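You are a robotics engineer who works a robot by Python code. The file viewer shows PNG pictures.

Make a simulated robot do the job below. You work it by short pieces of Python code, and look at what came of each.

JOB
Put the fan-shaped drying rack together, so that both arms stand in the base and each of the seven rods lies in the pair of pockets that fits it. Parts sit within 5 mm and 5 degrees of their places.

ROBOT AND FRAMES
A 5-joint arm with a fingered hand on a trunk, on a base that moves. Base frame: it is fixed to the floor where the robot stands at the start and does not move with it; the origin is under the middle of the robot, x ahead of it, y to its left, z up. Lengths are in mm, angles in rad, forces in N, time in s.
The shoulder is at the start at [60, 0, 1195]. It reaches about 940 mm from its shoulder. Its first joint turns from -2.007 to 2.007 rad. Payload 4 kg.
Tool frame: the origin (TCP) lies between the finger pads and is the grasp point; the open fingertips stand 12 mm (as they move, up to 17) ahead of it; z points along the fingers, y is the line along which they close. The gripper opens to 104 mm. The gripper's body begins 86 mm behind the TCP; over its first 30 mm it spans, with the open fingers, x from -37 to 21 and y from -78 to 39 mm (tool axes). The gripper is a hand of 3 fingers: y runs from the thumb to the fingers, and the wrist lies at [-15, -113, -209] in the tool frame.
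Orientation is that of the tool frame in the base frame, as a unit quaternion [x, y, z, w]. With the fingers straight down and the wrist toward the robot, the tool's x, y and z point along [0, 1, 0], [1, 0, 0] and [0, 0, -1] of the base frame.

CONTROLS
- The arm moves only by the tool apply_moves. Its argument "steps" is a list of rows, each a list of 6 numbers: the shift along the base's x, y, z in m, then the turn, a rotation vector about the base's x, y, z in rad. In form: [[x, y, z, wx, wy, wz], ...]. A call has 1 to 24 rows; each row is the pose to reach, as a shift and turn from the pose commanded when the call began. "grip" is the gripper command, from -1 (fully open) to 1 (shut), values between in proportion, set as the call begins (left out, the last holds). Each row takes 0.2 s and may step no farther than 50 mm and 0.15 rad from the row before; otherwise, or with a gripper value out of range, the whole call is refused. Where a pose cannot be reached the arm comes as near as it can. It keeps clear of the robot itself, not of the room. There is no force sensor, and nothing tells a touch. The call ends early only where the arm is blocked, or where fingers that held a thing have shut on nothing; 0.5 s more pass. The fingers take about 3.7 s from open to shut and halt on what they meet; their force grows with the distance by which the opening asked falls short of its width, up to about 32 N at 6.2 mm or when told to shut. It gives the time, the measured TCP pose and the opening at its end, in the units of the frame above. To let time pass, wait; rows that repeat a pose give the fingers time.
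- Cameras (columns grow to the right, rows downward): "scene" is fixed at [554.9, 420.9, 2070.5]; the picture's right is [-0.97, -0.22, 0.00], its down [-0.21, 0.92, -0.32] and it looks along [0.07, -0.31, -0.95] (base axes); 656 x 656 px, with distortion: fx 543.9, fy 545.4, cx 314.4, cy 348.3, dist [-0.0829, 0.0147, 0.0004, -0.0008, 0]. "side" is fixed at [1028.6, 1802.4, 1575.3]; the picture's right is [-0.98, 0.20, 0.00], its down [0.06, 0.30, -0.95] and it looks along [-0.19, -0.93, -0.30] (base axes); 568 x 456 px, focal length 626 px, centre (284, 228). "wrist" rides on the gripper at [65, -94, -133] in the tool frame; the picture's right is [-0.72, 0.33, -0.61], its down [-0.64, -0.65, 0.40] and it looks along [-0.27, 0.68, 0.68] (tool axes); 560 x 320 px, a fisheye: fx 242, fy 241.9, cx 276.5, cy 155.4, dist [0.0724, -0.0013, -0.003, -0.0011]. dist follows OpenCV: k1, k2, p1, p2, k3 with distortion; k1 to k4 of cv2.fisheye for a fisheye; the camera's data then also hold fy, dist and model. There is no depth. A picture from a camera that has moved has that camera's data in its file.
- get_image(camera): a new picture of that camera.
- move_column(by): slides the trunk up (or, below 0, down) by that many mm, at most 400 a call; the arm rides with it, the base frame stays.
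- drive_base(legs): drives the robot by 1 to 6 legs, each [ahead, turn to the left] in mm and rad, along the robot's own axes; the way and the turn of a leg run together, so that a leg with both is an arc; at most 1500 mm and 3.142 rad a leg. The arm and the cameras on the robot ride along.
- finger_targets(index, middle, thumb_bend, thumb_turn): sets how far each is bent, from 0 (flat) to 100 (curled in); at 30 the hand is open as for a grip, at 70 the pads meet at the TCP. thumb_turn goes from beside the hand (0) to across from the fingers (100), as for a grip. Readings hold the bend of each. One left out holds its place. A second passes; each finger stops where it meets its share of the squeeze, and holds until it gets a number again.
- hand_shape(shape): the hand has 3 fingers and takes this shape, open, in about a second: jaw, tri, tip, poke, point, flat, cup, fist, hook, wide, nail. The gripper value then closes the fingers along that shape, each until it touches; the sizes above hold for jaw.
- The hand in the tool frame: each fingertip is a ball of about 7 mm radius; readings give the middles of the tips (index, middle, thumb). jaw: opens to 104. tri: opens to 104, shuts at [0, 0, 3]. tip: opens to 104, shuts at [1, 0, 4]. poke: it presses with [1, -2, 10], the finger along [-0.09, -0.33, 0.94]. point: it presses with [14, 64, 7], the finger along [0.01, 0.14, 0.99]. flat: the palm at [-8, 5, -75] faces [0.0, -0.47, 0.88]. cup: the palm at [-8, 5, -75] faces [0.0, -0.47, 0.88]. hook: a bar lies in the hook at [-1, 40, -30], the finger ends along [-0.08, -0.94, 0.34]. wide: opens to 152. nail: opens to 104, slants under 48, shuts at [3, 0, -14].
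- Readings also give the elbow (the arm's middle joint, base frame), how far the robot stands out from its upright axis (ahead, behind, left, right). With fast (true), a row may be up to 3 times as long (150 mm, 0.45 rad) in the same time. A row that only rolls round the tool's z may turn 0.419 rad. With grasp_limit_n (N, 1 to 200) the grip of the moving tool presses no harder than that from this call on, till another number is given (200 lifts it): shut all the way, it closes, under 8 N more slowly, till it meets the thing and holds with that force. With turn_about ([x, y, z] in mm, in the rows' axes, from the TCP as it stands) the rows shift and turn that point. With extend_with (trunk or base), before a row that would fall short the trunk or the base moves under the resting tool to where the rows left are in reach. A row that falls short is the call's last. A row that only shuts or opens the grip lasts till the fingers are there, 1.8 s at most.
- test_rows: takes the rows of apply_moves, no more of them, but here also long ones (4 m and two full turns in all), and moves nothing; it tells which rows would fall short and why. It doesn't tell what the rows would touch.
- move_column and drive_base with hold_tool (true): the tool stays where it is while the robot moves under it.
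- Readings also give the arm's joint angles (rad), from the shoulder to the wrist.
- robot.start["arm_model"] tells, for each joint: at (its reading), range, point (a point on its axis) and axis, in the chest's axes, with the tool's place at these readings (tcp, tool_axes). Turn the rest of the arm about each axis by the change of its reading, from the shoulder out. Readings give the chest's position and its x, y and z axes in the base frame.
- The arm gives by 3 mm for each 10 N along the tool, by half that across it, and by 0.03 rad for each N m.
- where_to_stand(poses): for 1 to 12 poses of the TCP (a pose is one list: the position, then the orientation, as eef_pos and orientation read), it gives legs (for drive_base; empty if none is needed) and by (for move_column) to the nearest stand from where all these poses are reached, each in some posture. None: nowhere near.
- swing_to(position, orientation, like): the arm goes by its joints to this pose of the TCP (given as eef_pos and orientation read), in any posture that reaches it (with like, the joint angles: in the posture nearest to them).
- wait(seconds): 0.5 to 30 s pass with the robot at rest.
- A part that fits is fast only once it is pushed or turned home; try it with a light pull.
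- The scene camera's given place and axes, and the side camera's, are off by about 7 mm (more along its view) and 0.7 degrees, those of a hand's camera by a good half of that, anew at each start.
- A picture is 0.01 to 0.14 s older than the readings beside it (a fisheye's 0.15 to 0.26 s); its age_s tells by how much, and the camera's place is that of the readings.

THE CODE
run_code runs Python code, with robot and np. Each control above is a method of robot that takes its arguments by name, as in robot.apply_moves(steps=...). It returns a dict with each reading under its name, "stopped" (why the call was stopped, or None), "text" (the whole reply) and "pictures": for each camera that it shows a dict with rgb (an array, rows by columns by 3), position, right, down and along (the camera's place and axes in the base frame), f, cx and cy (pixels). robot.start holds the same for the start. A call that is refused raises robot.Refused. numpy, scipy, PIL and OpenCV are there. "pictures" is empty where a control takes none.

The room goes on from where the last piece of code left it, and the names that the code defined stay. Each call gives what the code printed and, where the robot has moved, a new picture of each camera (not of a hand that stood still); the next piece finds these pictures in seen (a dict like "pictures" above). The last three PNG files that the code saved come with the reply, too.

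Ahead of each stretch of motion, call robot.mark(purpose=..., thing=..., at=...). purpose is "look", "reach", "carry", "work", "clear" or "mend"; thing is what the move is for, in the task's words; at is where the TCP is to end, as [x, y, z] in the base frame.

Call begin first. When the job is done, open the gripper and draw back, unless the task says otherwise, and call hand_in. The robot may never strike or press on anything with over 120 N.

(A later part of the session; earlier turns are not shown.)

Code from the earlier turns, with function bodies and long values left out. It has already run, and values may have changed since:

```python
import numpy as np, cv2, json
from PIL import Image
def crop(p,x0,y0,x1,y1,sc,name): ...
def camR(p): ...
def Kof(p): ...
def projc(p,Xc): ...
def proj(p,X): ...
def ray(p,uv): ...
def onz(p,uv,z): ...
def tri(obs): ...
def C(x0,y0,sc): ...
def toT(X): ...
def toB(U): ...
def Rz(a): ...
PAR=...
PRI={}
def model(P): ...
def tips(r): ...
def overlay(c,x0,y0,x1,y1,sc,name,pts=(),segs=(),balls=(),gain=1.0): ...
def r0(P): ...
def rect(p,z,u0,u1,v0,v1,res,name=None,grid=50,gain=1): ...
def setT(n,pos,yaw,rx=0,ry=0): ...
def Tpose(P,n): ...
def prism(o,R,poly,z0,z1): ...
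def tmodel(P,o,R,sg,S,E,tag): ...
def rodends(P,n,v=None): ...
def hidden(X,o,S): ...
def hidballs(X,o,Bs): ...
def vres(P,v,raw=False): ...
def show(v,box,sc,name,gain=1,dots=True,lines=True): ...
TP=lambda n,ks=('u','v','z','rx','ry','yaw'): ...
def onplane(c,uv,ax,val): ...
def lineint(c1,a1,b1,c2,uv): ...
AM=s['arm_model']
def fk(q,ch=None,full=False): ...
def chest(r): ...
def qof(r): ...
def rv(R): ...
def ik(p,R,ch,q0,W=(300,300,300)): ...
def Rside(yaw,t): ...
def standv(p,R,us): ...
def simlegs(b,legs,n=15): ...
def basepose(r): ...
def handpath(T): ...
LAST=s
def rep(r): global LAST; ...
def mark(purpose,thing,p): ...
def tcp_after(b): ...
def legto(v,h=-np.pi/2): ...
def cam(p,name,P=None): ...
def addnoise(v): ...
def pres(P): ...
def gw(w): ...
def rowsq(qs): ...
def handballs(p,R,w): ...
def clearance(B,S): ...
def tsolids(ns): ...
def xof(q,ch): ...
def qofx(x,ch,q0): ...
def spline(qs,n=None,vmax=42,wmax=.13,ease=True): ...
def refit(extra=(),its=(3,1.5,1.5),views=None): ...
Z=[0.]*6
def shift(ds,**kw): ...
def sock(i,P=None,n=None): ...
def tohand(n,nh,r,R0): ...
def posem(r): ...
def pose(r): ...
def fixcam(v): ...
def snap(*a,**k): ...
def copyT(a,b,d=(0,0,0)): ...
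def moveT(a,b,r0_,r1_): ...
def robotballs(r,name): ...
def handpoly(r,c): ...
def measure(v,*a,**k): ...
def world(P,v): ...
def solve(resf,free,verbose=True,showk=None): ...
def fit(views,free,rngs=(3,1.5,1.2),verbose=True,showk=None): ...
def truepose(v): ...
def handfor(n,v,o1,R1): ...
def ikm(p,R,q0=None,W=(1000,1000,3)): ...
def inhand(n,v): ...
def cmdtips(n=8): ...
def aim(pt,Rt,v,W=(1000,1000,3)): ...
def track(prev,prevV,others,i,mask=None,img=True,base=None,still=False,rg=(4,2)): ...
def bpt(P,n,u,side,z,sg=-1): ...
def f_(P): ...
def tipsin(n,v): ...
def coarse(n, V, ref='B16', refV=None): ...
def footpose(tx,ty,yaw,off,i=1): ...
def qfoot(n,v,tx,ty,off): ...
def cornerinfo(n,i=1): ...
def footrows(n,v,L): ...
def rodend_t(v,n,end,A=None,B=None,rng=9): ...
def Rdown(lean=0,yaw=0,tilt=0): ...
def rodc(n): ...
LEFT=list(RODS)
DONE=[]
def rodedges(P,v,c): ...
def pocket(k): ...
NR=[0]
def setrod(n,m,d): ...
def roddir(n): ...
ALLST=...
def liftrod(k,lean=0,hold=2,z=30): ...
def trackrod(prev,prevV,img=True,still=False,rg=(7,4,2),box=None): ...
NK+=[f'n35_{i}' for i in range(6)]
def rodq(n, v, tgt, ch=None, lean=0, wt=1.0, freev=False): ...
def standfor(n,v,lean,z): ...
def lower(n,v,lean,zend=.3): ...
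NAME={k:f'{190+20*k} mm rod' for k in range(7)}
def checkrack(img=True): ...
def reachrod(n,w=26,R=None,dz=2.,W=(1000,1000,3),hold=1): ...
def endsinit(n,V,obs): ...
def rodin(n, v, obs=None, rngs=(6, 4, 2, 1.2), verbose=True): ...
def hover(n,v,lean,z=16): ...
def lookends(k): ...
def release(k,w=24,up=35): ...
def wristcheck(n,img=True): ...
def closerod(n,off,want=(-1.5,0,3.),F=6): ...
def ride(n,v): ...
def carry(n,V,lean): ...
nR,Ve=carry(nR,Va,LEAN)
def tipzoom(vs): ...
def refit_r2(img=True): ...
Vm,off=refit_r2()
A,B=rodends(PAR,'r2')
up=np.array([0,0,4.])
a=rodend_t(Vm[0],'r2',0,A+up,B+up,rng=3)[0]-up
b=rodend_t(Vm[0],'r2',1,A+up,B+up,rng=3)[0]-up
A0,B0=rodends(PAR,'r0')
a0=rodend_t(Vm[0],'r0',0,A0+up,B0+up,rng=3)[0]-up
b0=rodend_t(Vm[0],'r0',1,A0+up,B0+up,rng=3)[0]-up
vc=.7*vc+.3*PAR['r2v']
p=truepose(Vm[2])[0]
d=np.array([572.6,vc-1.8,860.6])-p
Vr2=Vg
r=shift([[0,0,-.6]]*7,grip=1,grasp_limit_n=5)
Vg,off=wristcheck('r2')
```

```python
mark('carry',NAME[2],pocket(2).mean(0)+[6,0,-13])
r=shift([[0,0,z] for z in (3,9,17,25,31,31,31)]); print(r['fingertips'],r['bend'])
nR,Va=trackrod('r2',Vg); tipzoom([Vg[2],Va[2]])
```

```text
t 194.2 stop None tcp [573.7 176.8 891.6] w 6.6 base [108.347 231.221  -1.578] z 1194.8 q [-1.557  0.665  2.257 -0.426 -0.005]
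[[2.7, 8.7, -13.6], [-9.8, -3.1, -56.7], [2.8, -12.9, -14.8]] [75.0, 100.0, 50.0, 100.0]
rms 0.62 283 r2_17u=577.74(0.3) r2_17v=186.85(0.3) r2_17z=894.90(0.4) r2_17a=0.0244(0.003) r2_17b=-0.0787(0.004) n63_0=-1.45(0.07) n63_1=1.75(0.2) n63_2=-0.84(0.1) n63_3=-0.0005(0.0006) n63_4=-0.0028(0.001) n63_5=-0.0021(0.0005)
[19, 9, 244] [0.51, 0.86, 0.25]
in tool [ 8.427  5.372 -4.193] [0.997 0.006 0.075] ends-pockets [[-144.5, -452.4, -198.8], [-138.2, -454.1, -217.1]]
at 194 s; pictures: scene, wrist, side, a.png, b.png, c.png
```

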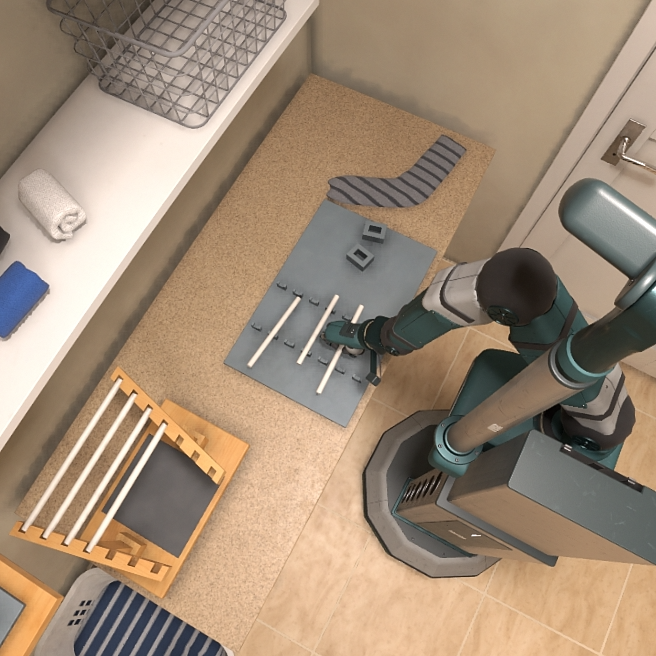

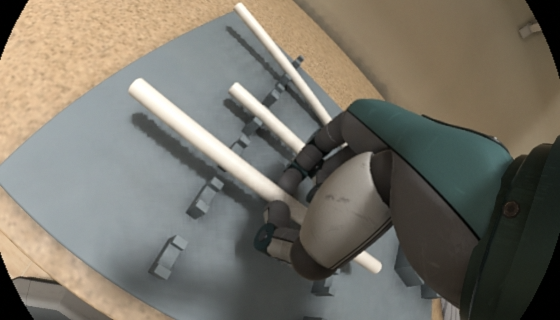

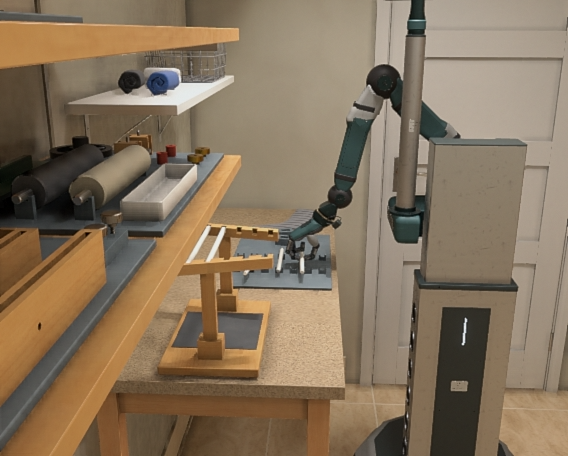

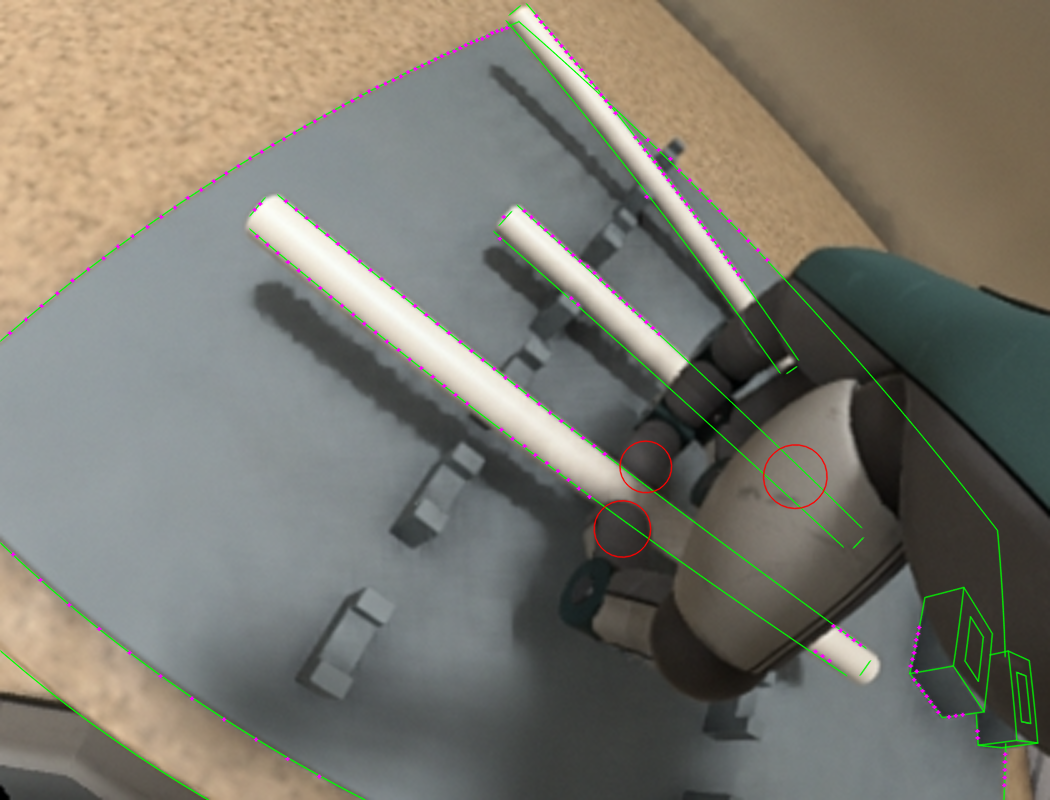

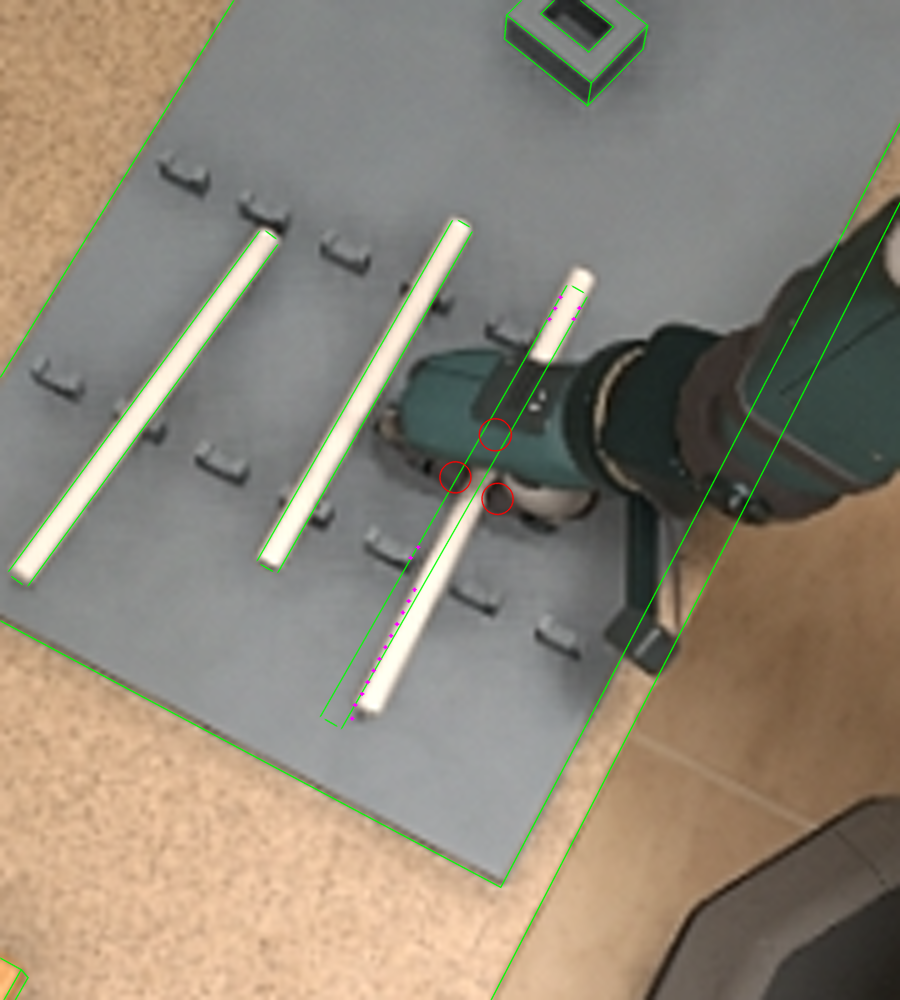

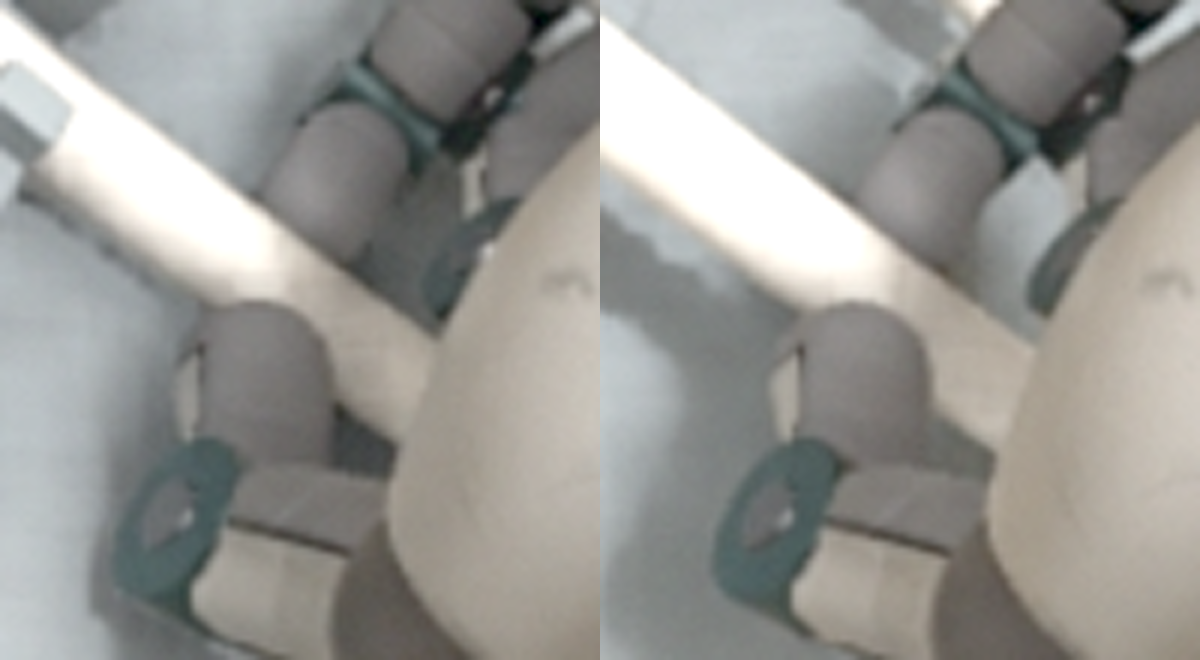

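```python
def trackrod2(prev,prevV,img=True,still=False,ext=None,sg=(2,.03)):
    NR[0]+=1;n=prev[:2]+'_%d'%NR[0];V=snap(T=['AF','BF'],empty='AB',rods=[n]+LEFT+DONE,ends=True);nk=addnoise(V[2]);del NK[-6:]
    for k in nk: PRI[k]=(0,.8 if int(k[-1])<3 else .003)
    for v in V[:2]:v['skip']=ALLST+LEFT+DONE
    V[1]['mask']=[(0,0,202,252),(0,0,186,275),(0,0,212,236),(0,0,224,215),(0,0,236,190),(0,0,243,175)];V[1]['ends']=False
    def init():
        p1,R1=truepose(V[2])
        if still:setrod(n,rodc(prev),roddir(prev))
        else:
            p0,R0=truepose(prevV[2]);M=R1@R0.T;setrod(n,p1+M@(rodc(prev)-p0),M@roddir(prev))
        for k,x in (ext or {}).items():PAR[n+k]+=x
    init();V[2]['skip']=['x','table',n];fit([V[2]],nk,(3,1.5),verbose=False);init();V[2]['skip']=['x','table']
    K=[n+k for k in 'uvzab']
    for k in K:PRI[k]=(PAR[k],sg[0] if k[-1] in 'uvz' else sg[1])
    fit(V,K,(3,2.5,2),verbose=False)
    fit(V,K+nk,(2,1.5,1.2));p,R=truepose(V[2]);print('in tool',R.T@(rodc(n)-p),R.T@roddir(n),'ends-pockets',(np.array(rodends(PAR,n))-pocket(int(n[1]))).round(1).tolist())
    if img:
        show(V[2],(30,0,450,320),2.5,'a.png');q=proj(cam(V[0]['p'],'scene'),rodc(n))[0].astype(int);x0=max(0,q[0]-90);y0=min(q[1]-100,456);show(V[0],(x0,y0,x0+180,y0+200),5,'b.png')
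    return n,V
nR,Va=trackrod2('r2',Vg)
for ln in (.35,.45,.55):
    print(ln,standfor(nR,Va[2],ln,34))
print(AM.keys() if hasattr(AM,'keys') else AM); print([j['range'] for j in robot.start['arm_model']['joints']] if 'joints' in robot.start['arm_model'] else robot.start['arm_model'])
```

```text
rms 0.52 287 r2_18u=571.42(0.1) r2_18v=179.15(0.2) r2_18z=903.08(0.2) r2_18a=-0.0389(0.002) r2_18b=0.0012(0.002) n64_0=-1.49(0.07) n64_1=1.84(0.1) n64_2=-0.91(0.1) n64_3=-0.0007(0.0006) n64_4=-0.0034(0.001) n64_5=-0.0022(0.0005)
[41, 10, 225] [0.13, 0.48, 0.28]
in tool [  0.49   -0.728 -12.435] [ 0.998 -0.058 -0.005] ends-pockets [[-143.5, -460.4, -199.8], [-151.8, -461.5, -199.8]]
0.35 (np.float64(706.434797851839), array([-1.531,  0.357,  1.969, -0.181,  0.019]))
0.45 (np.float64(704.8778023553349), array([-1.533,  0.36 ,  2.031, -0.345,  0.024]))
0.55 (np.float64(703.7142833411128), array([-1.535,  0.373,  2.084, -0.511,  0.028]))
dict_keys(['at', 'range', 'point', 'axis', 'slides', 'tcp', 'tool_axes'])
{'at': [-0.60161, 0.05131, 0.0, 1.96734, 0.0, 0.47735, 0.00122], 'range': [[-1.95477, 1.95477], [-0.31416, 2.70526], [0.0, 0.0], [0.03491, 2.56563], [0.0, 0.0], [-2.00713, 2.00713], [-3.00197, 3.00197]], 'point': [[60.0, -0.2, -99.9], [60.0, -0.2, 0.1], [64.3, 2.8, 101.7], [105.1, 30.8, 337.1], [202.8, 97.8, 321.7], [382.0, 220.8, 217.3], [416.7, 244.7, 161.4]], 'axis': [[0.0, 0.0001, -1.0], [-0.566, 0.8244, 0.0001], [0.0, 0.0, 0.0], [-0.566, 0.8244, 0.0001], [0.0, 0.0, 0.0], [-0.566, 0.8244, 0.0001], [0.4961, 0.3407, -0.7986]], 'slides': [False, False, False, False, False, False, False], 'tcp': [467.0, 297.6, 8.1], 'tool_axes': [[-0.5651, 0.825, 0.0009], [0.825, 0.5651, 0.0], [-0.0005, 0.0008, -1.0]]}
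at 194 s; pictures: a.png, b.png
```

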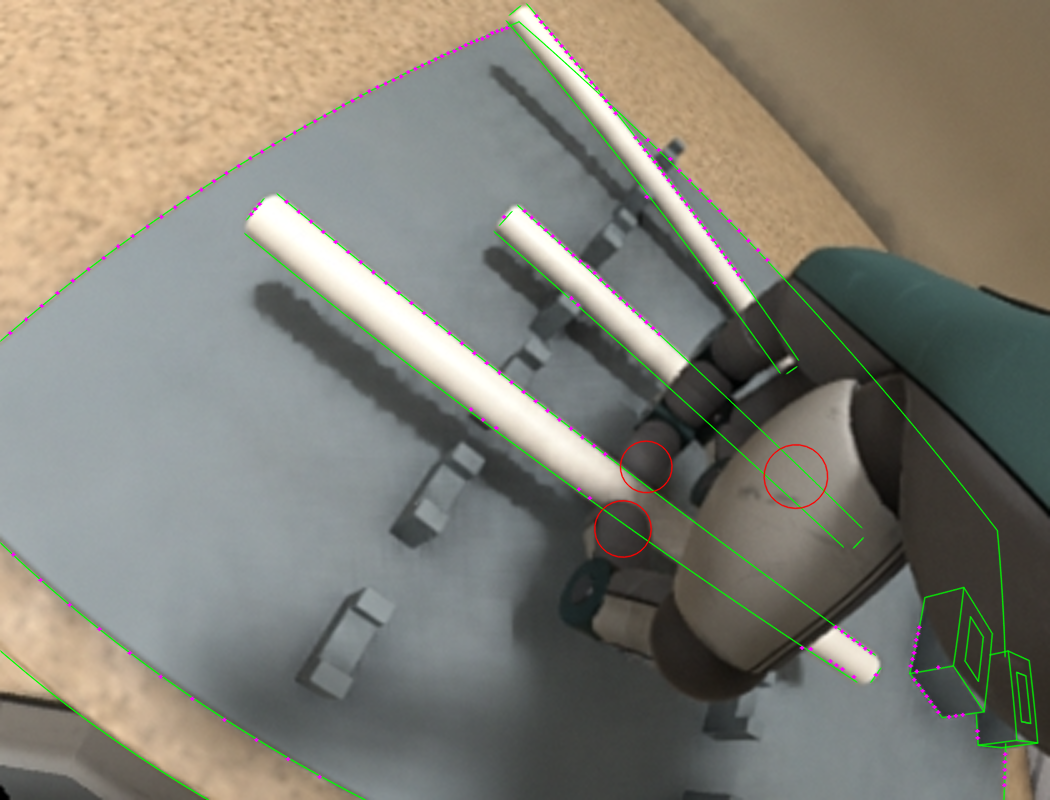

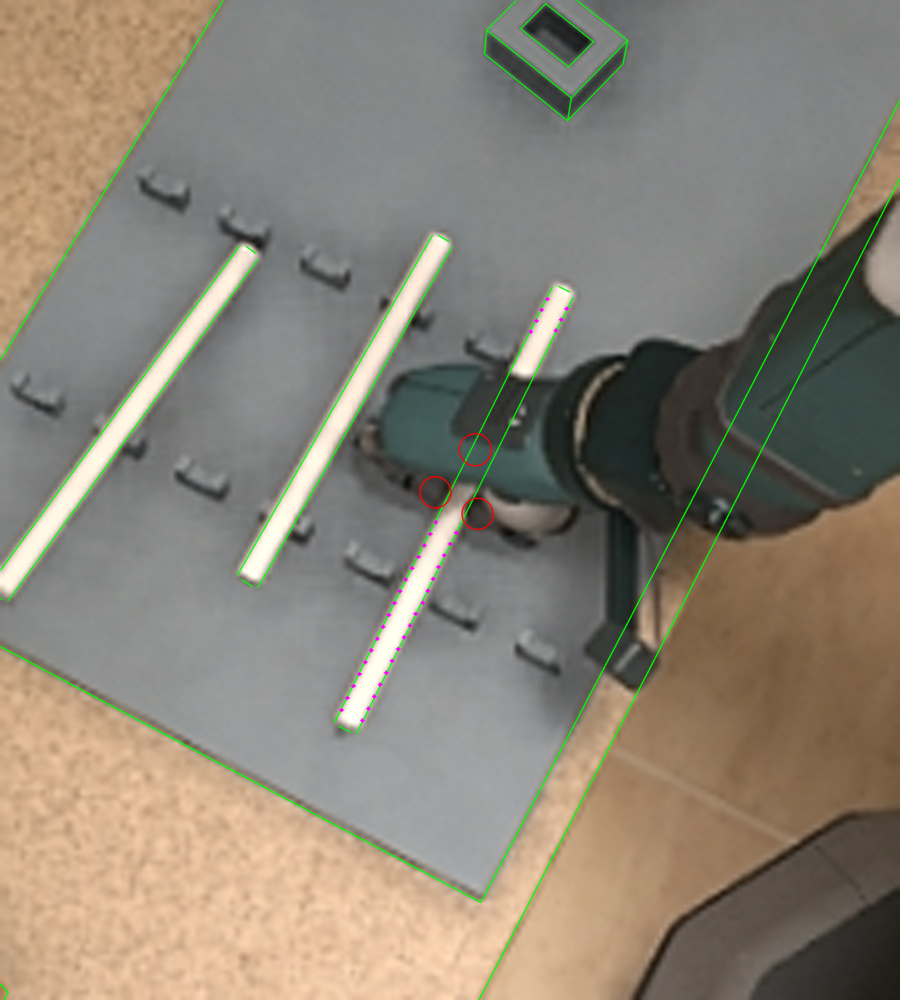

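```python
r=rep(robot.wait(seconds=2.5)); print(r['fingertips'],r['bend'])
nR,Vb=trackrod2(nR,Va,img=False); tipzoom([Vg[2],Va[2],Vb[2]])
a=cam(Va[2]['p'],'wrist')['rgb'].astype(float);b=cam(Vb[2]['p'],'wrist')['rgb'].astype(float)
Image.fromarray(cv2.resize(np.clip(128+3*(b-a),0,255).astype(np.uint8),None,fx=2,fy=2)).save('a.png')
```

```text
t 196.7 stop None tcp [573.6 176.8 891.6] w 6.6 base [108.225 231.292  -1.578] z 1194.8 q [-1.557  0.665  2.257 -0.426 -0.005]
[[3.6, 9.7, -14.7], [-9.8, -3.1, -56.7], [2.8, -12.9, -14.8]] [75.0, 100.0, 50.0, 100.0]
rms 0.5 275 r2_19u=571.51(0.1) r2_19v=178.54(0.2) r2_19z=904.32(0.2) r2_19a=-0.0586(0.002) r2_19b=0.0249(0.002) n65_0=-1.03(0.07) n65_1=1.99(0.1) n65_2=-1.28(0.1) n65_3=-0.0011(0.0005) n65_4=-0.0033(0.001) n65_5=-0.0026(0.0005)
[40, 10, 214] [0.18, 0.44, 0.23]
in tool [ -0.331  -1.021 -13.95 ] [ 0.997 -0.078 -0.029] ends-pockets [[-141.2, -460.9, -201.3], [-153.9, -462.2, -195.8]]
at 197 s; pictures: scene, wrist, side, c.png, a.png
```

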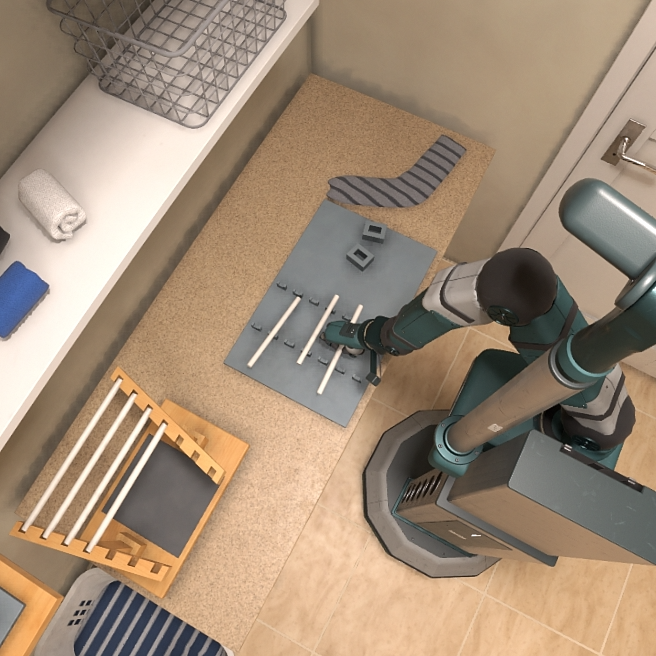

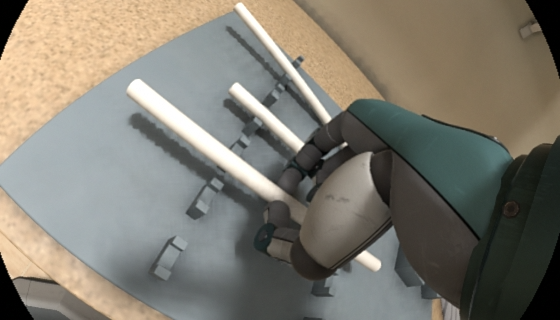

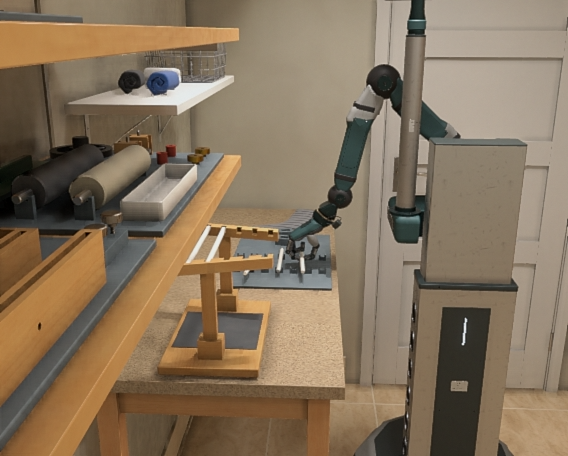

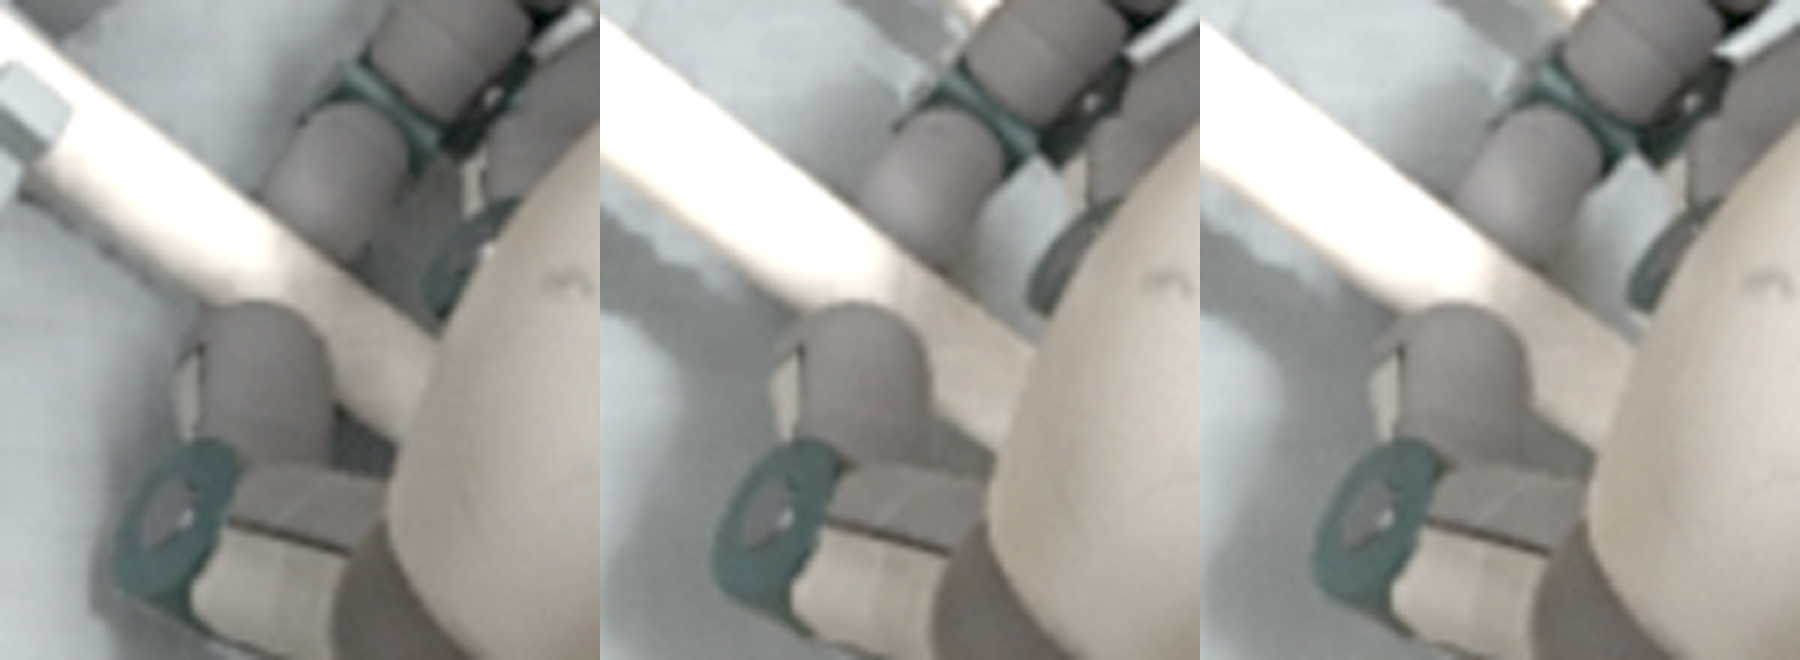

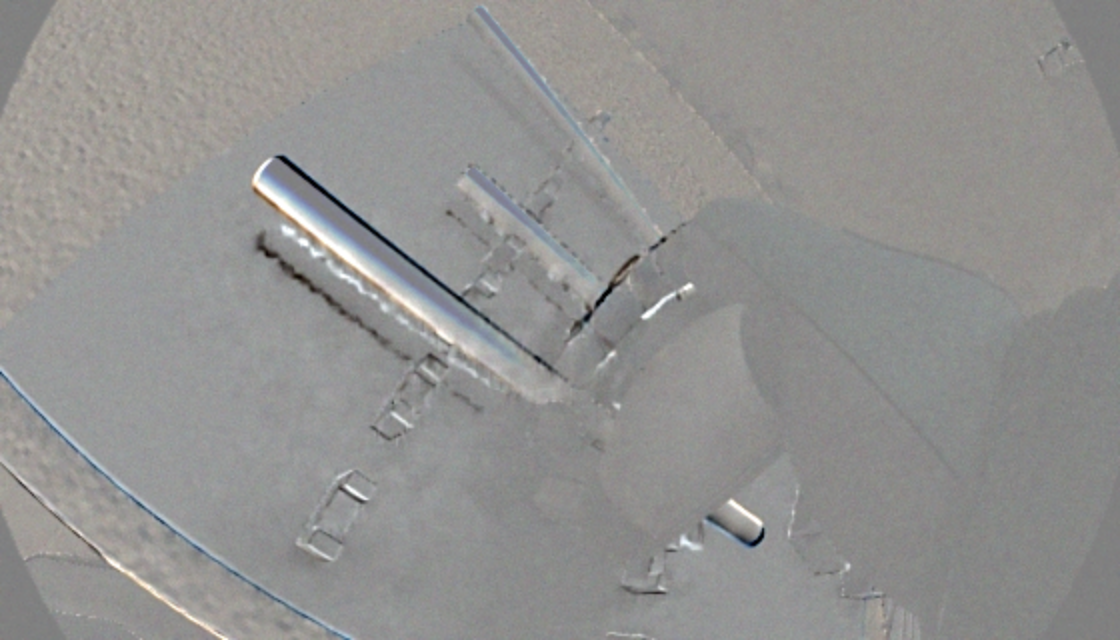

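```python
p,R=pose(LAST); d=np.array([551.7,157.,889.])-rodc(nR); print(d)
mark('carry',NAME[2],p+d)
Q=[ikm(p+d*f,Rdown())[0] for f in ([.2,.2,0],[.6,.6,.08],[.92,.92,.25],[1,1,.55],[1,1,.85],[1,1,1],[1,1,1],[1,1,1])]
print(fk(Q[-1],chest(LAST)))
r=rep(robot.apply_moves(steps=rowsq(Q))); print(r['fingertips'])
nR,Vc=trackrod2(nR,Vb); print(rodc(nR),roddir(nR)); crop(Vc[1]['p'],270,230,340,295,13,'c.png')
```

```text
[-19.814 -21.544 -15.319]
(array([553.802, 155.264, 876.329]), array([[ 0.07 ,  0.998, -0.   ],
       [ 0.998, -0.07 , -0.   ],
       [-0.   ,  0.   , -1.   ]]))
t 198.4 stop None tcp [554.2 155.6 876.4] w 6.6 base [108.128 231.266  -1.578] z 1194.8 q [-1.508  0.696  2.304 -0.504  0.002]
[[3.6, 9.7, -14.7], [-9.8, -3.1, -56.7], [2.8, -12.9, -14.8]]
rms 0.51 290 r2_20u=552.33(0.1) r2_20v=158.23(0.2) r2_20z=888.62(0.2) r2_20a=-0.0006(0.002) r2_20b=0.0116(0.002) n66_0=-0.67(0.1) n66_1=2.34(0.2) n66_2=-0.61(0.1) n66_3=-0.0003(0.0009) n66_4=-0.0021(0.001) n66_5=-0.0043(0.001)
[41, 11, 227] [0.13, 0.38, 0.28]
in tool [  0.263  -1.205 -12.861] [ 0.997 -0.076 -0.011] ends-pockets [[-167.0, -481.4, -215.5], [-166.5, -482.3, -213.0]]
[552.335 158.233 888.619] [-0.001  1.     0.012]
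at 198 s; pictures: scene, wrist, side, a.png, b.png, c.png
```

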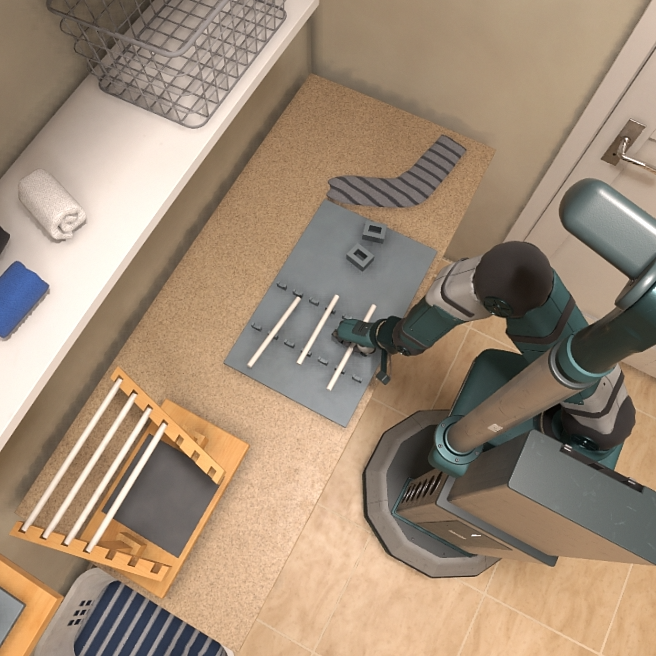

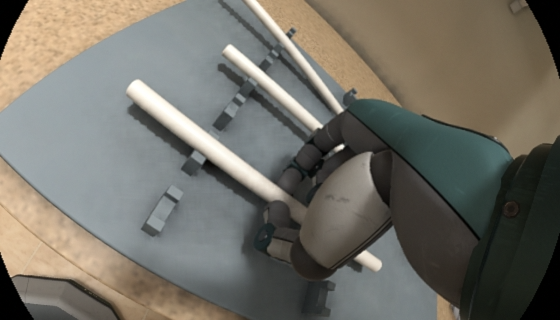

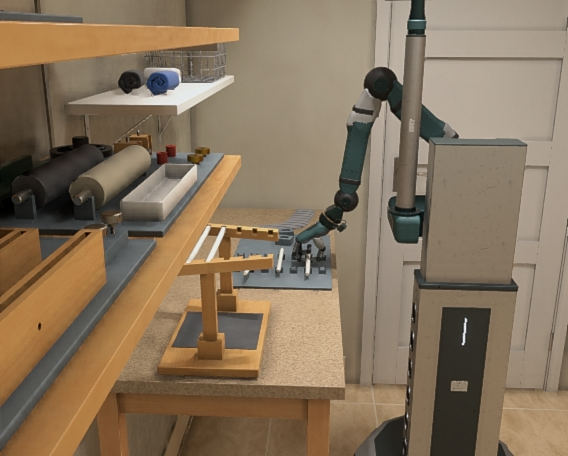

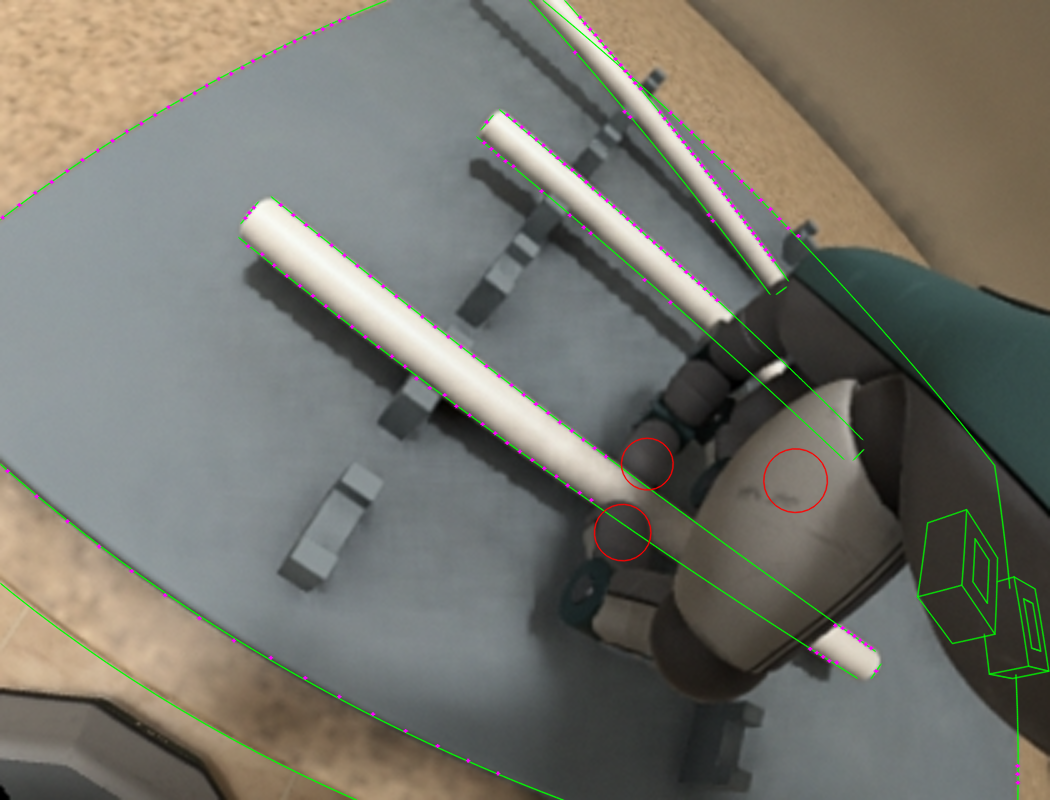

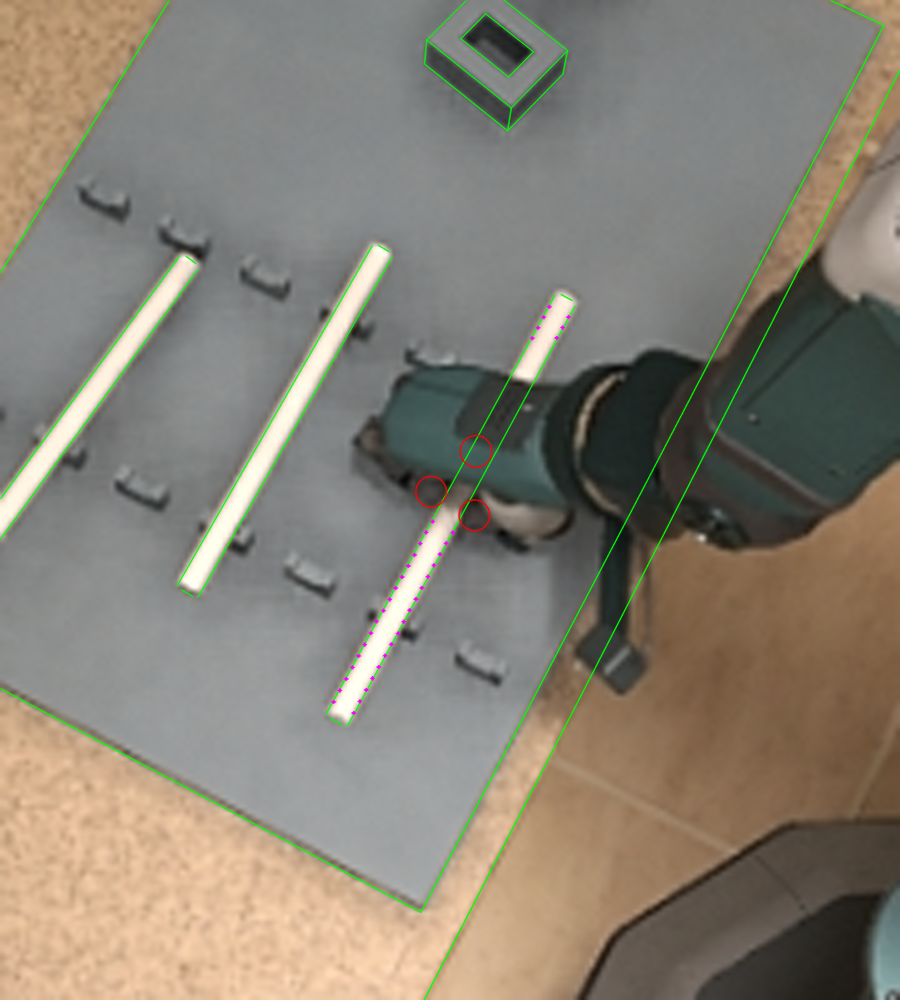

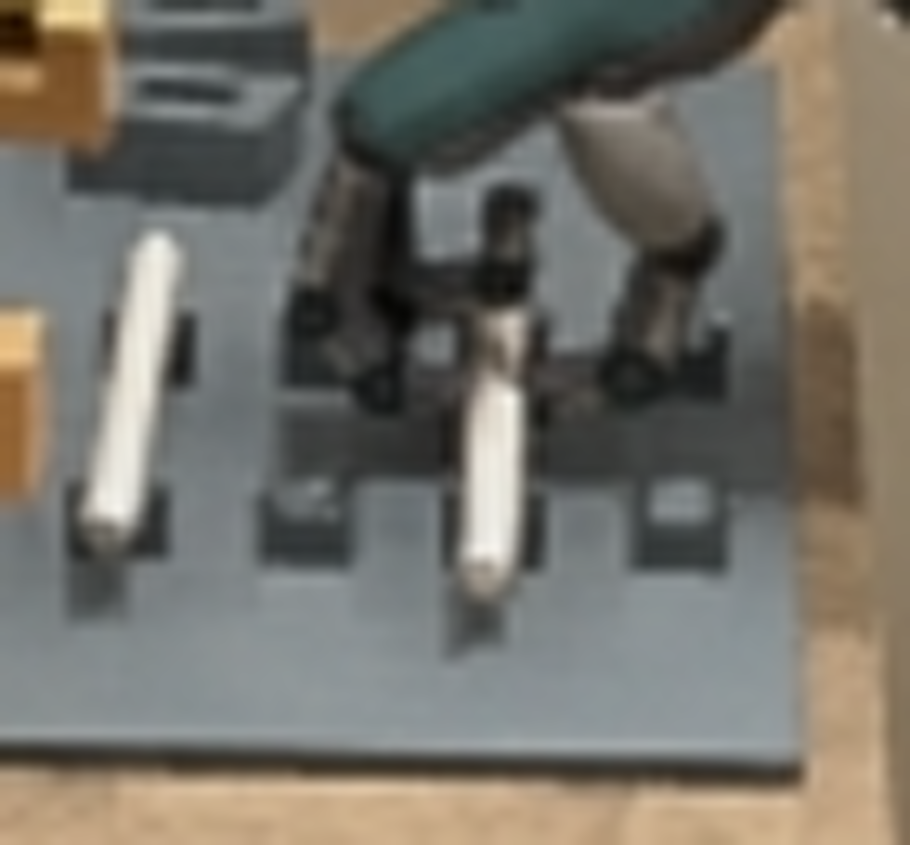

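```python
setrod('r2',np.array([552.,158.2,888.8]),np.array([0,1.,0])); LEFT.append('r2')
mark('clear',NAME[2],pose(LAST)[0]+[0,0,37])
r=rep(robot.apply_moves(steps=[Z],grip=gw(26))); print(r['fingertips']); assert r['width']>19
shift([[0,0,z] for z in (6,17,30,37)])
r=rep(robot.hand_shape(shape='jaw')); print(r['fingertips'])
mark('reach',NAME[2],rodc('r2')+[0,0,3])
p=pose(LAST)[0]; d=np.array([552.5,157.6,892.2])-p; print(d)
s=np.linspace(0,1,13)[1:]; s=s*s*(3-2*s)
r=shift([d*x for x in s]+[d]*3,grip=gw(23),grasp_limit_n=20); print(r['fingertips'])
Vm=snap(T=['AF','BF'],empty='AB',rods=list(LEFT),ends=True);nk=addnoise(Vm[2]);del NK[-6:]
for k in nk: PRI[k]=(0,1 if int(k[-1])<3 else .003)
Vm[2]['skip']=['x','table','r2']; fit([Vm[2]],nk,(3.5,2,1.2))
Vm[2]['skip']=['x','table']; Vm[1]['ends']=False
for v in Vm[:2]: v['skip']=ALLST
PRI['r2z']=(888.8,.3);PRI['r2v']=(158.2,2);PRI['r2u']=(552,3)
fit(Vm,['r2'+k for k in 'uvza'],(3,1.5,1.2))
Vg,off=wristcheck('r2')
```

```text
t 199.6 stop None tcp [554.2 155.6 876.4] w 27.2 base [108.128 231.266  -1.578] z 1194.8 q [-1.508  0.696  2.304 -0.504  0.002]
[[2.1, 20.9, -13.7], [-8.1, -3.9, -48.8], [2.6, -22.2, -14.7]]
t 200.8 stop None tcp [554.8 155.4 912.7] w 26.9 base [108.225 231.292  -1.578] z 1194.8 q [-1.508  0.578  2.335 -0.419  0.   ]
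t 201.7 stop None tcp [554.5 155.3 912.3] w 95.1 base [108.128 231.266  -1.578] z 1194.8 q [-1.508  0.579  2.335 -0.419  0.   ]
[[5.1, 55.8, 3.2], [-10.6, 54.7, 4.4], [0.9, -57.7, 2.3]]
[ -2.027   2.258 -20.098]
t 206.1 stop None tcp [551.2 157.  892.9] w 21.3 base [108.128 231.266  -1.578] z 1194.8 q [-1.511  0.639  2.33  -0.473  0.003]
[[6.6, 18.2, 5.2], [-10.5, 17.8, 3.8], [-0.4, -19.5, 2.7]]
rms 0.54 186 n67_0=-0.42(0.1) n67_1=2.85(0.2) n67_2=-0.81(0.1) n67_3=-0.0013(0.0008) n67_4=-0.0041(0.001) n67_5=-0.0038(0.0009)
[180] [0.3]
rms 0.51 459 r2u=552.28(0.1) r2v=158.97(0.1) r2z=888.90(0.2) r2a=0.0044(0.0009)
[169, 32, 254] [0.24, 0.28, 0.3]
rms 0.51 259 n68_0=-0.40(0.09) n68_1=2.88(0.1) n68_2=-0.80(0.1) n68_3=-0.0014(0.0006) n68_4=-0.0044(0.0007) n68_5=-0.0037(0.0007)
[253] [0.29]
rod in tool [-0.838  1.573  3.25 ] [ 0.998 -0.068  0.001]
at 206 s; pictures: scene, wrist, side, a.png
```

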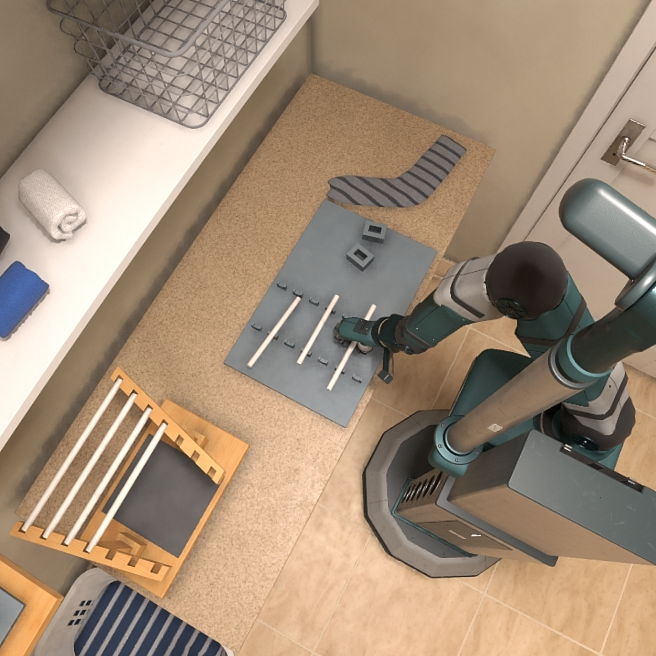

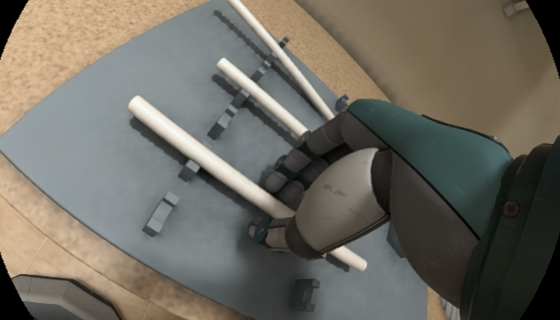

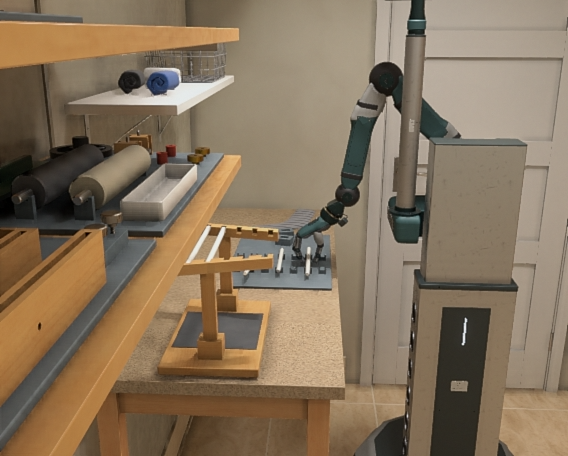

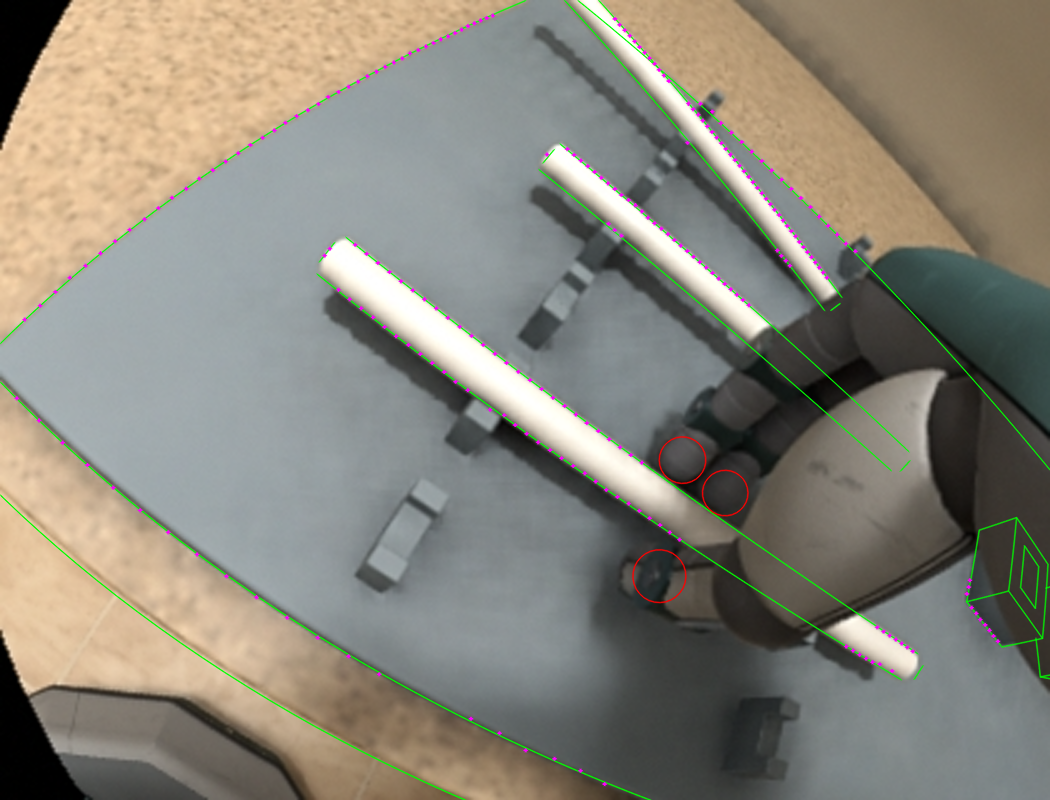

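```python
Vr2=Vg; Vg=closerod('r2',off,want=(-1.5,0.3,3.)); tipzoom([Vr2[2],Vg[2],Ve[2]])
```

```text
trim [ 1.27  -0.087 -0.25 ]
t 207.3 stop None tcp [552.5 157.  892.6] w 6.5 base [108.128 231.266  -1.578] z 1194.8 q [-1.511  0.641  2.325 -0.469  0.003]
[67.0, 67.0, 67.0, 100.0] [[7.4, 8.9, 4.5], [-10.8, 11.5, 4.2], [-0.7, -13.8, 2.2]]
rms 0.38 187 n69_0=-0.57(0.09) n69_1=1.45(0.2) n69_2=-0.0095(0.1) n69_3=0.0012(0.0008) n69_4=-0.0023(0.001) n69_5=-0.0003(0.0008)
[181] [0.23]
rod in tool [0.536 0.356 3.667] [ 0.998 -0.065  0.003]
at 207 s; pictures: scene, wrist, side, a.png, c.png
```

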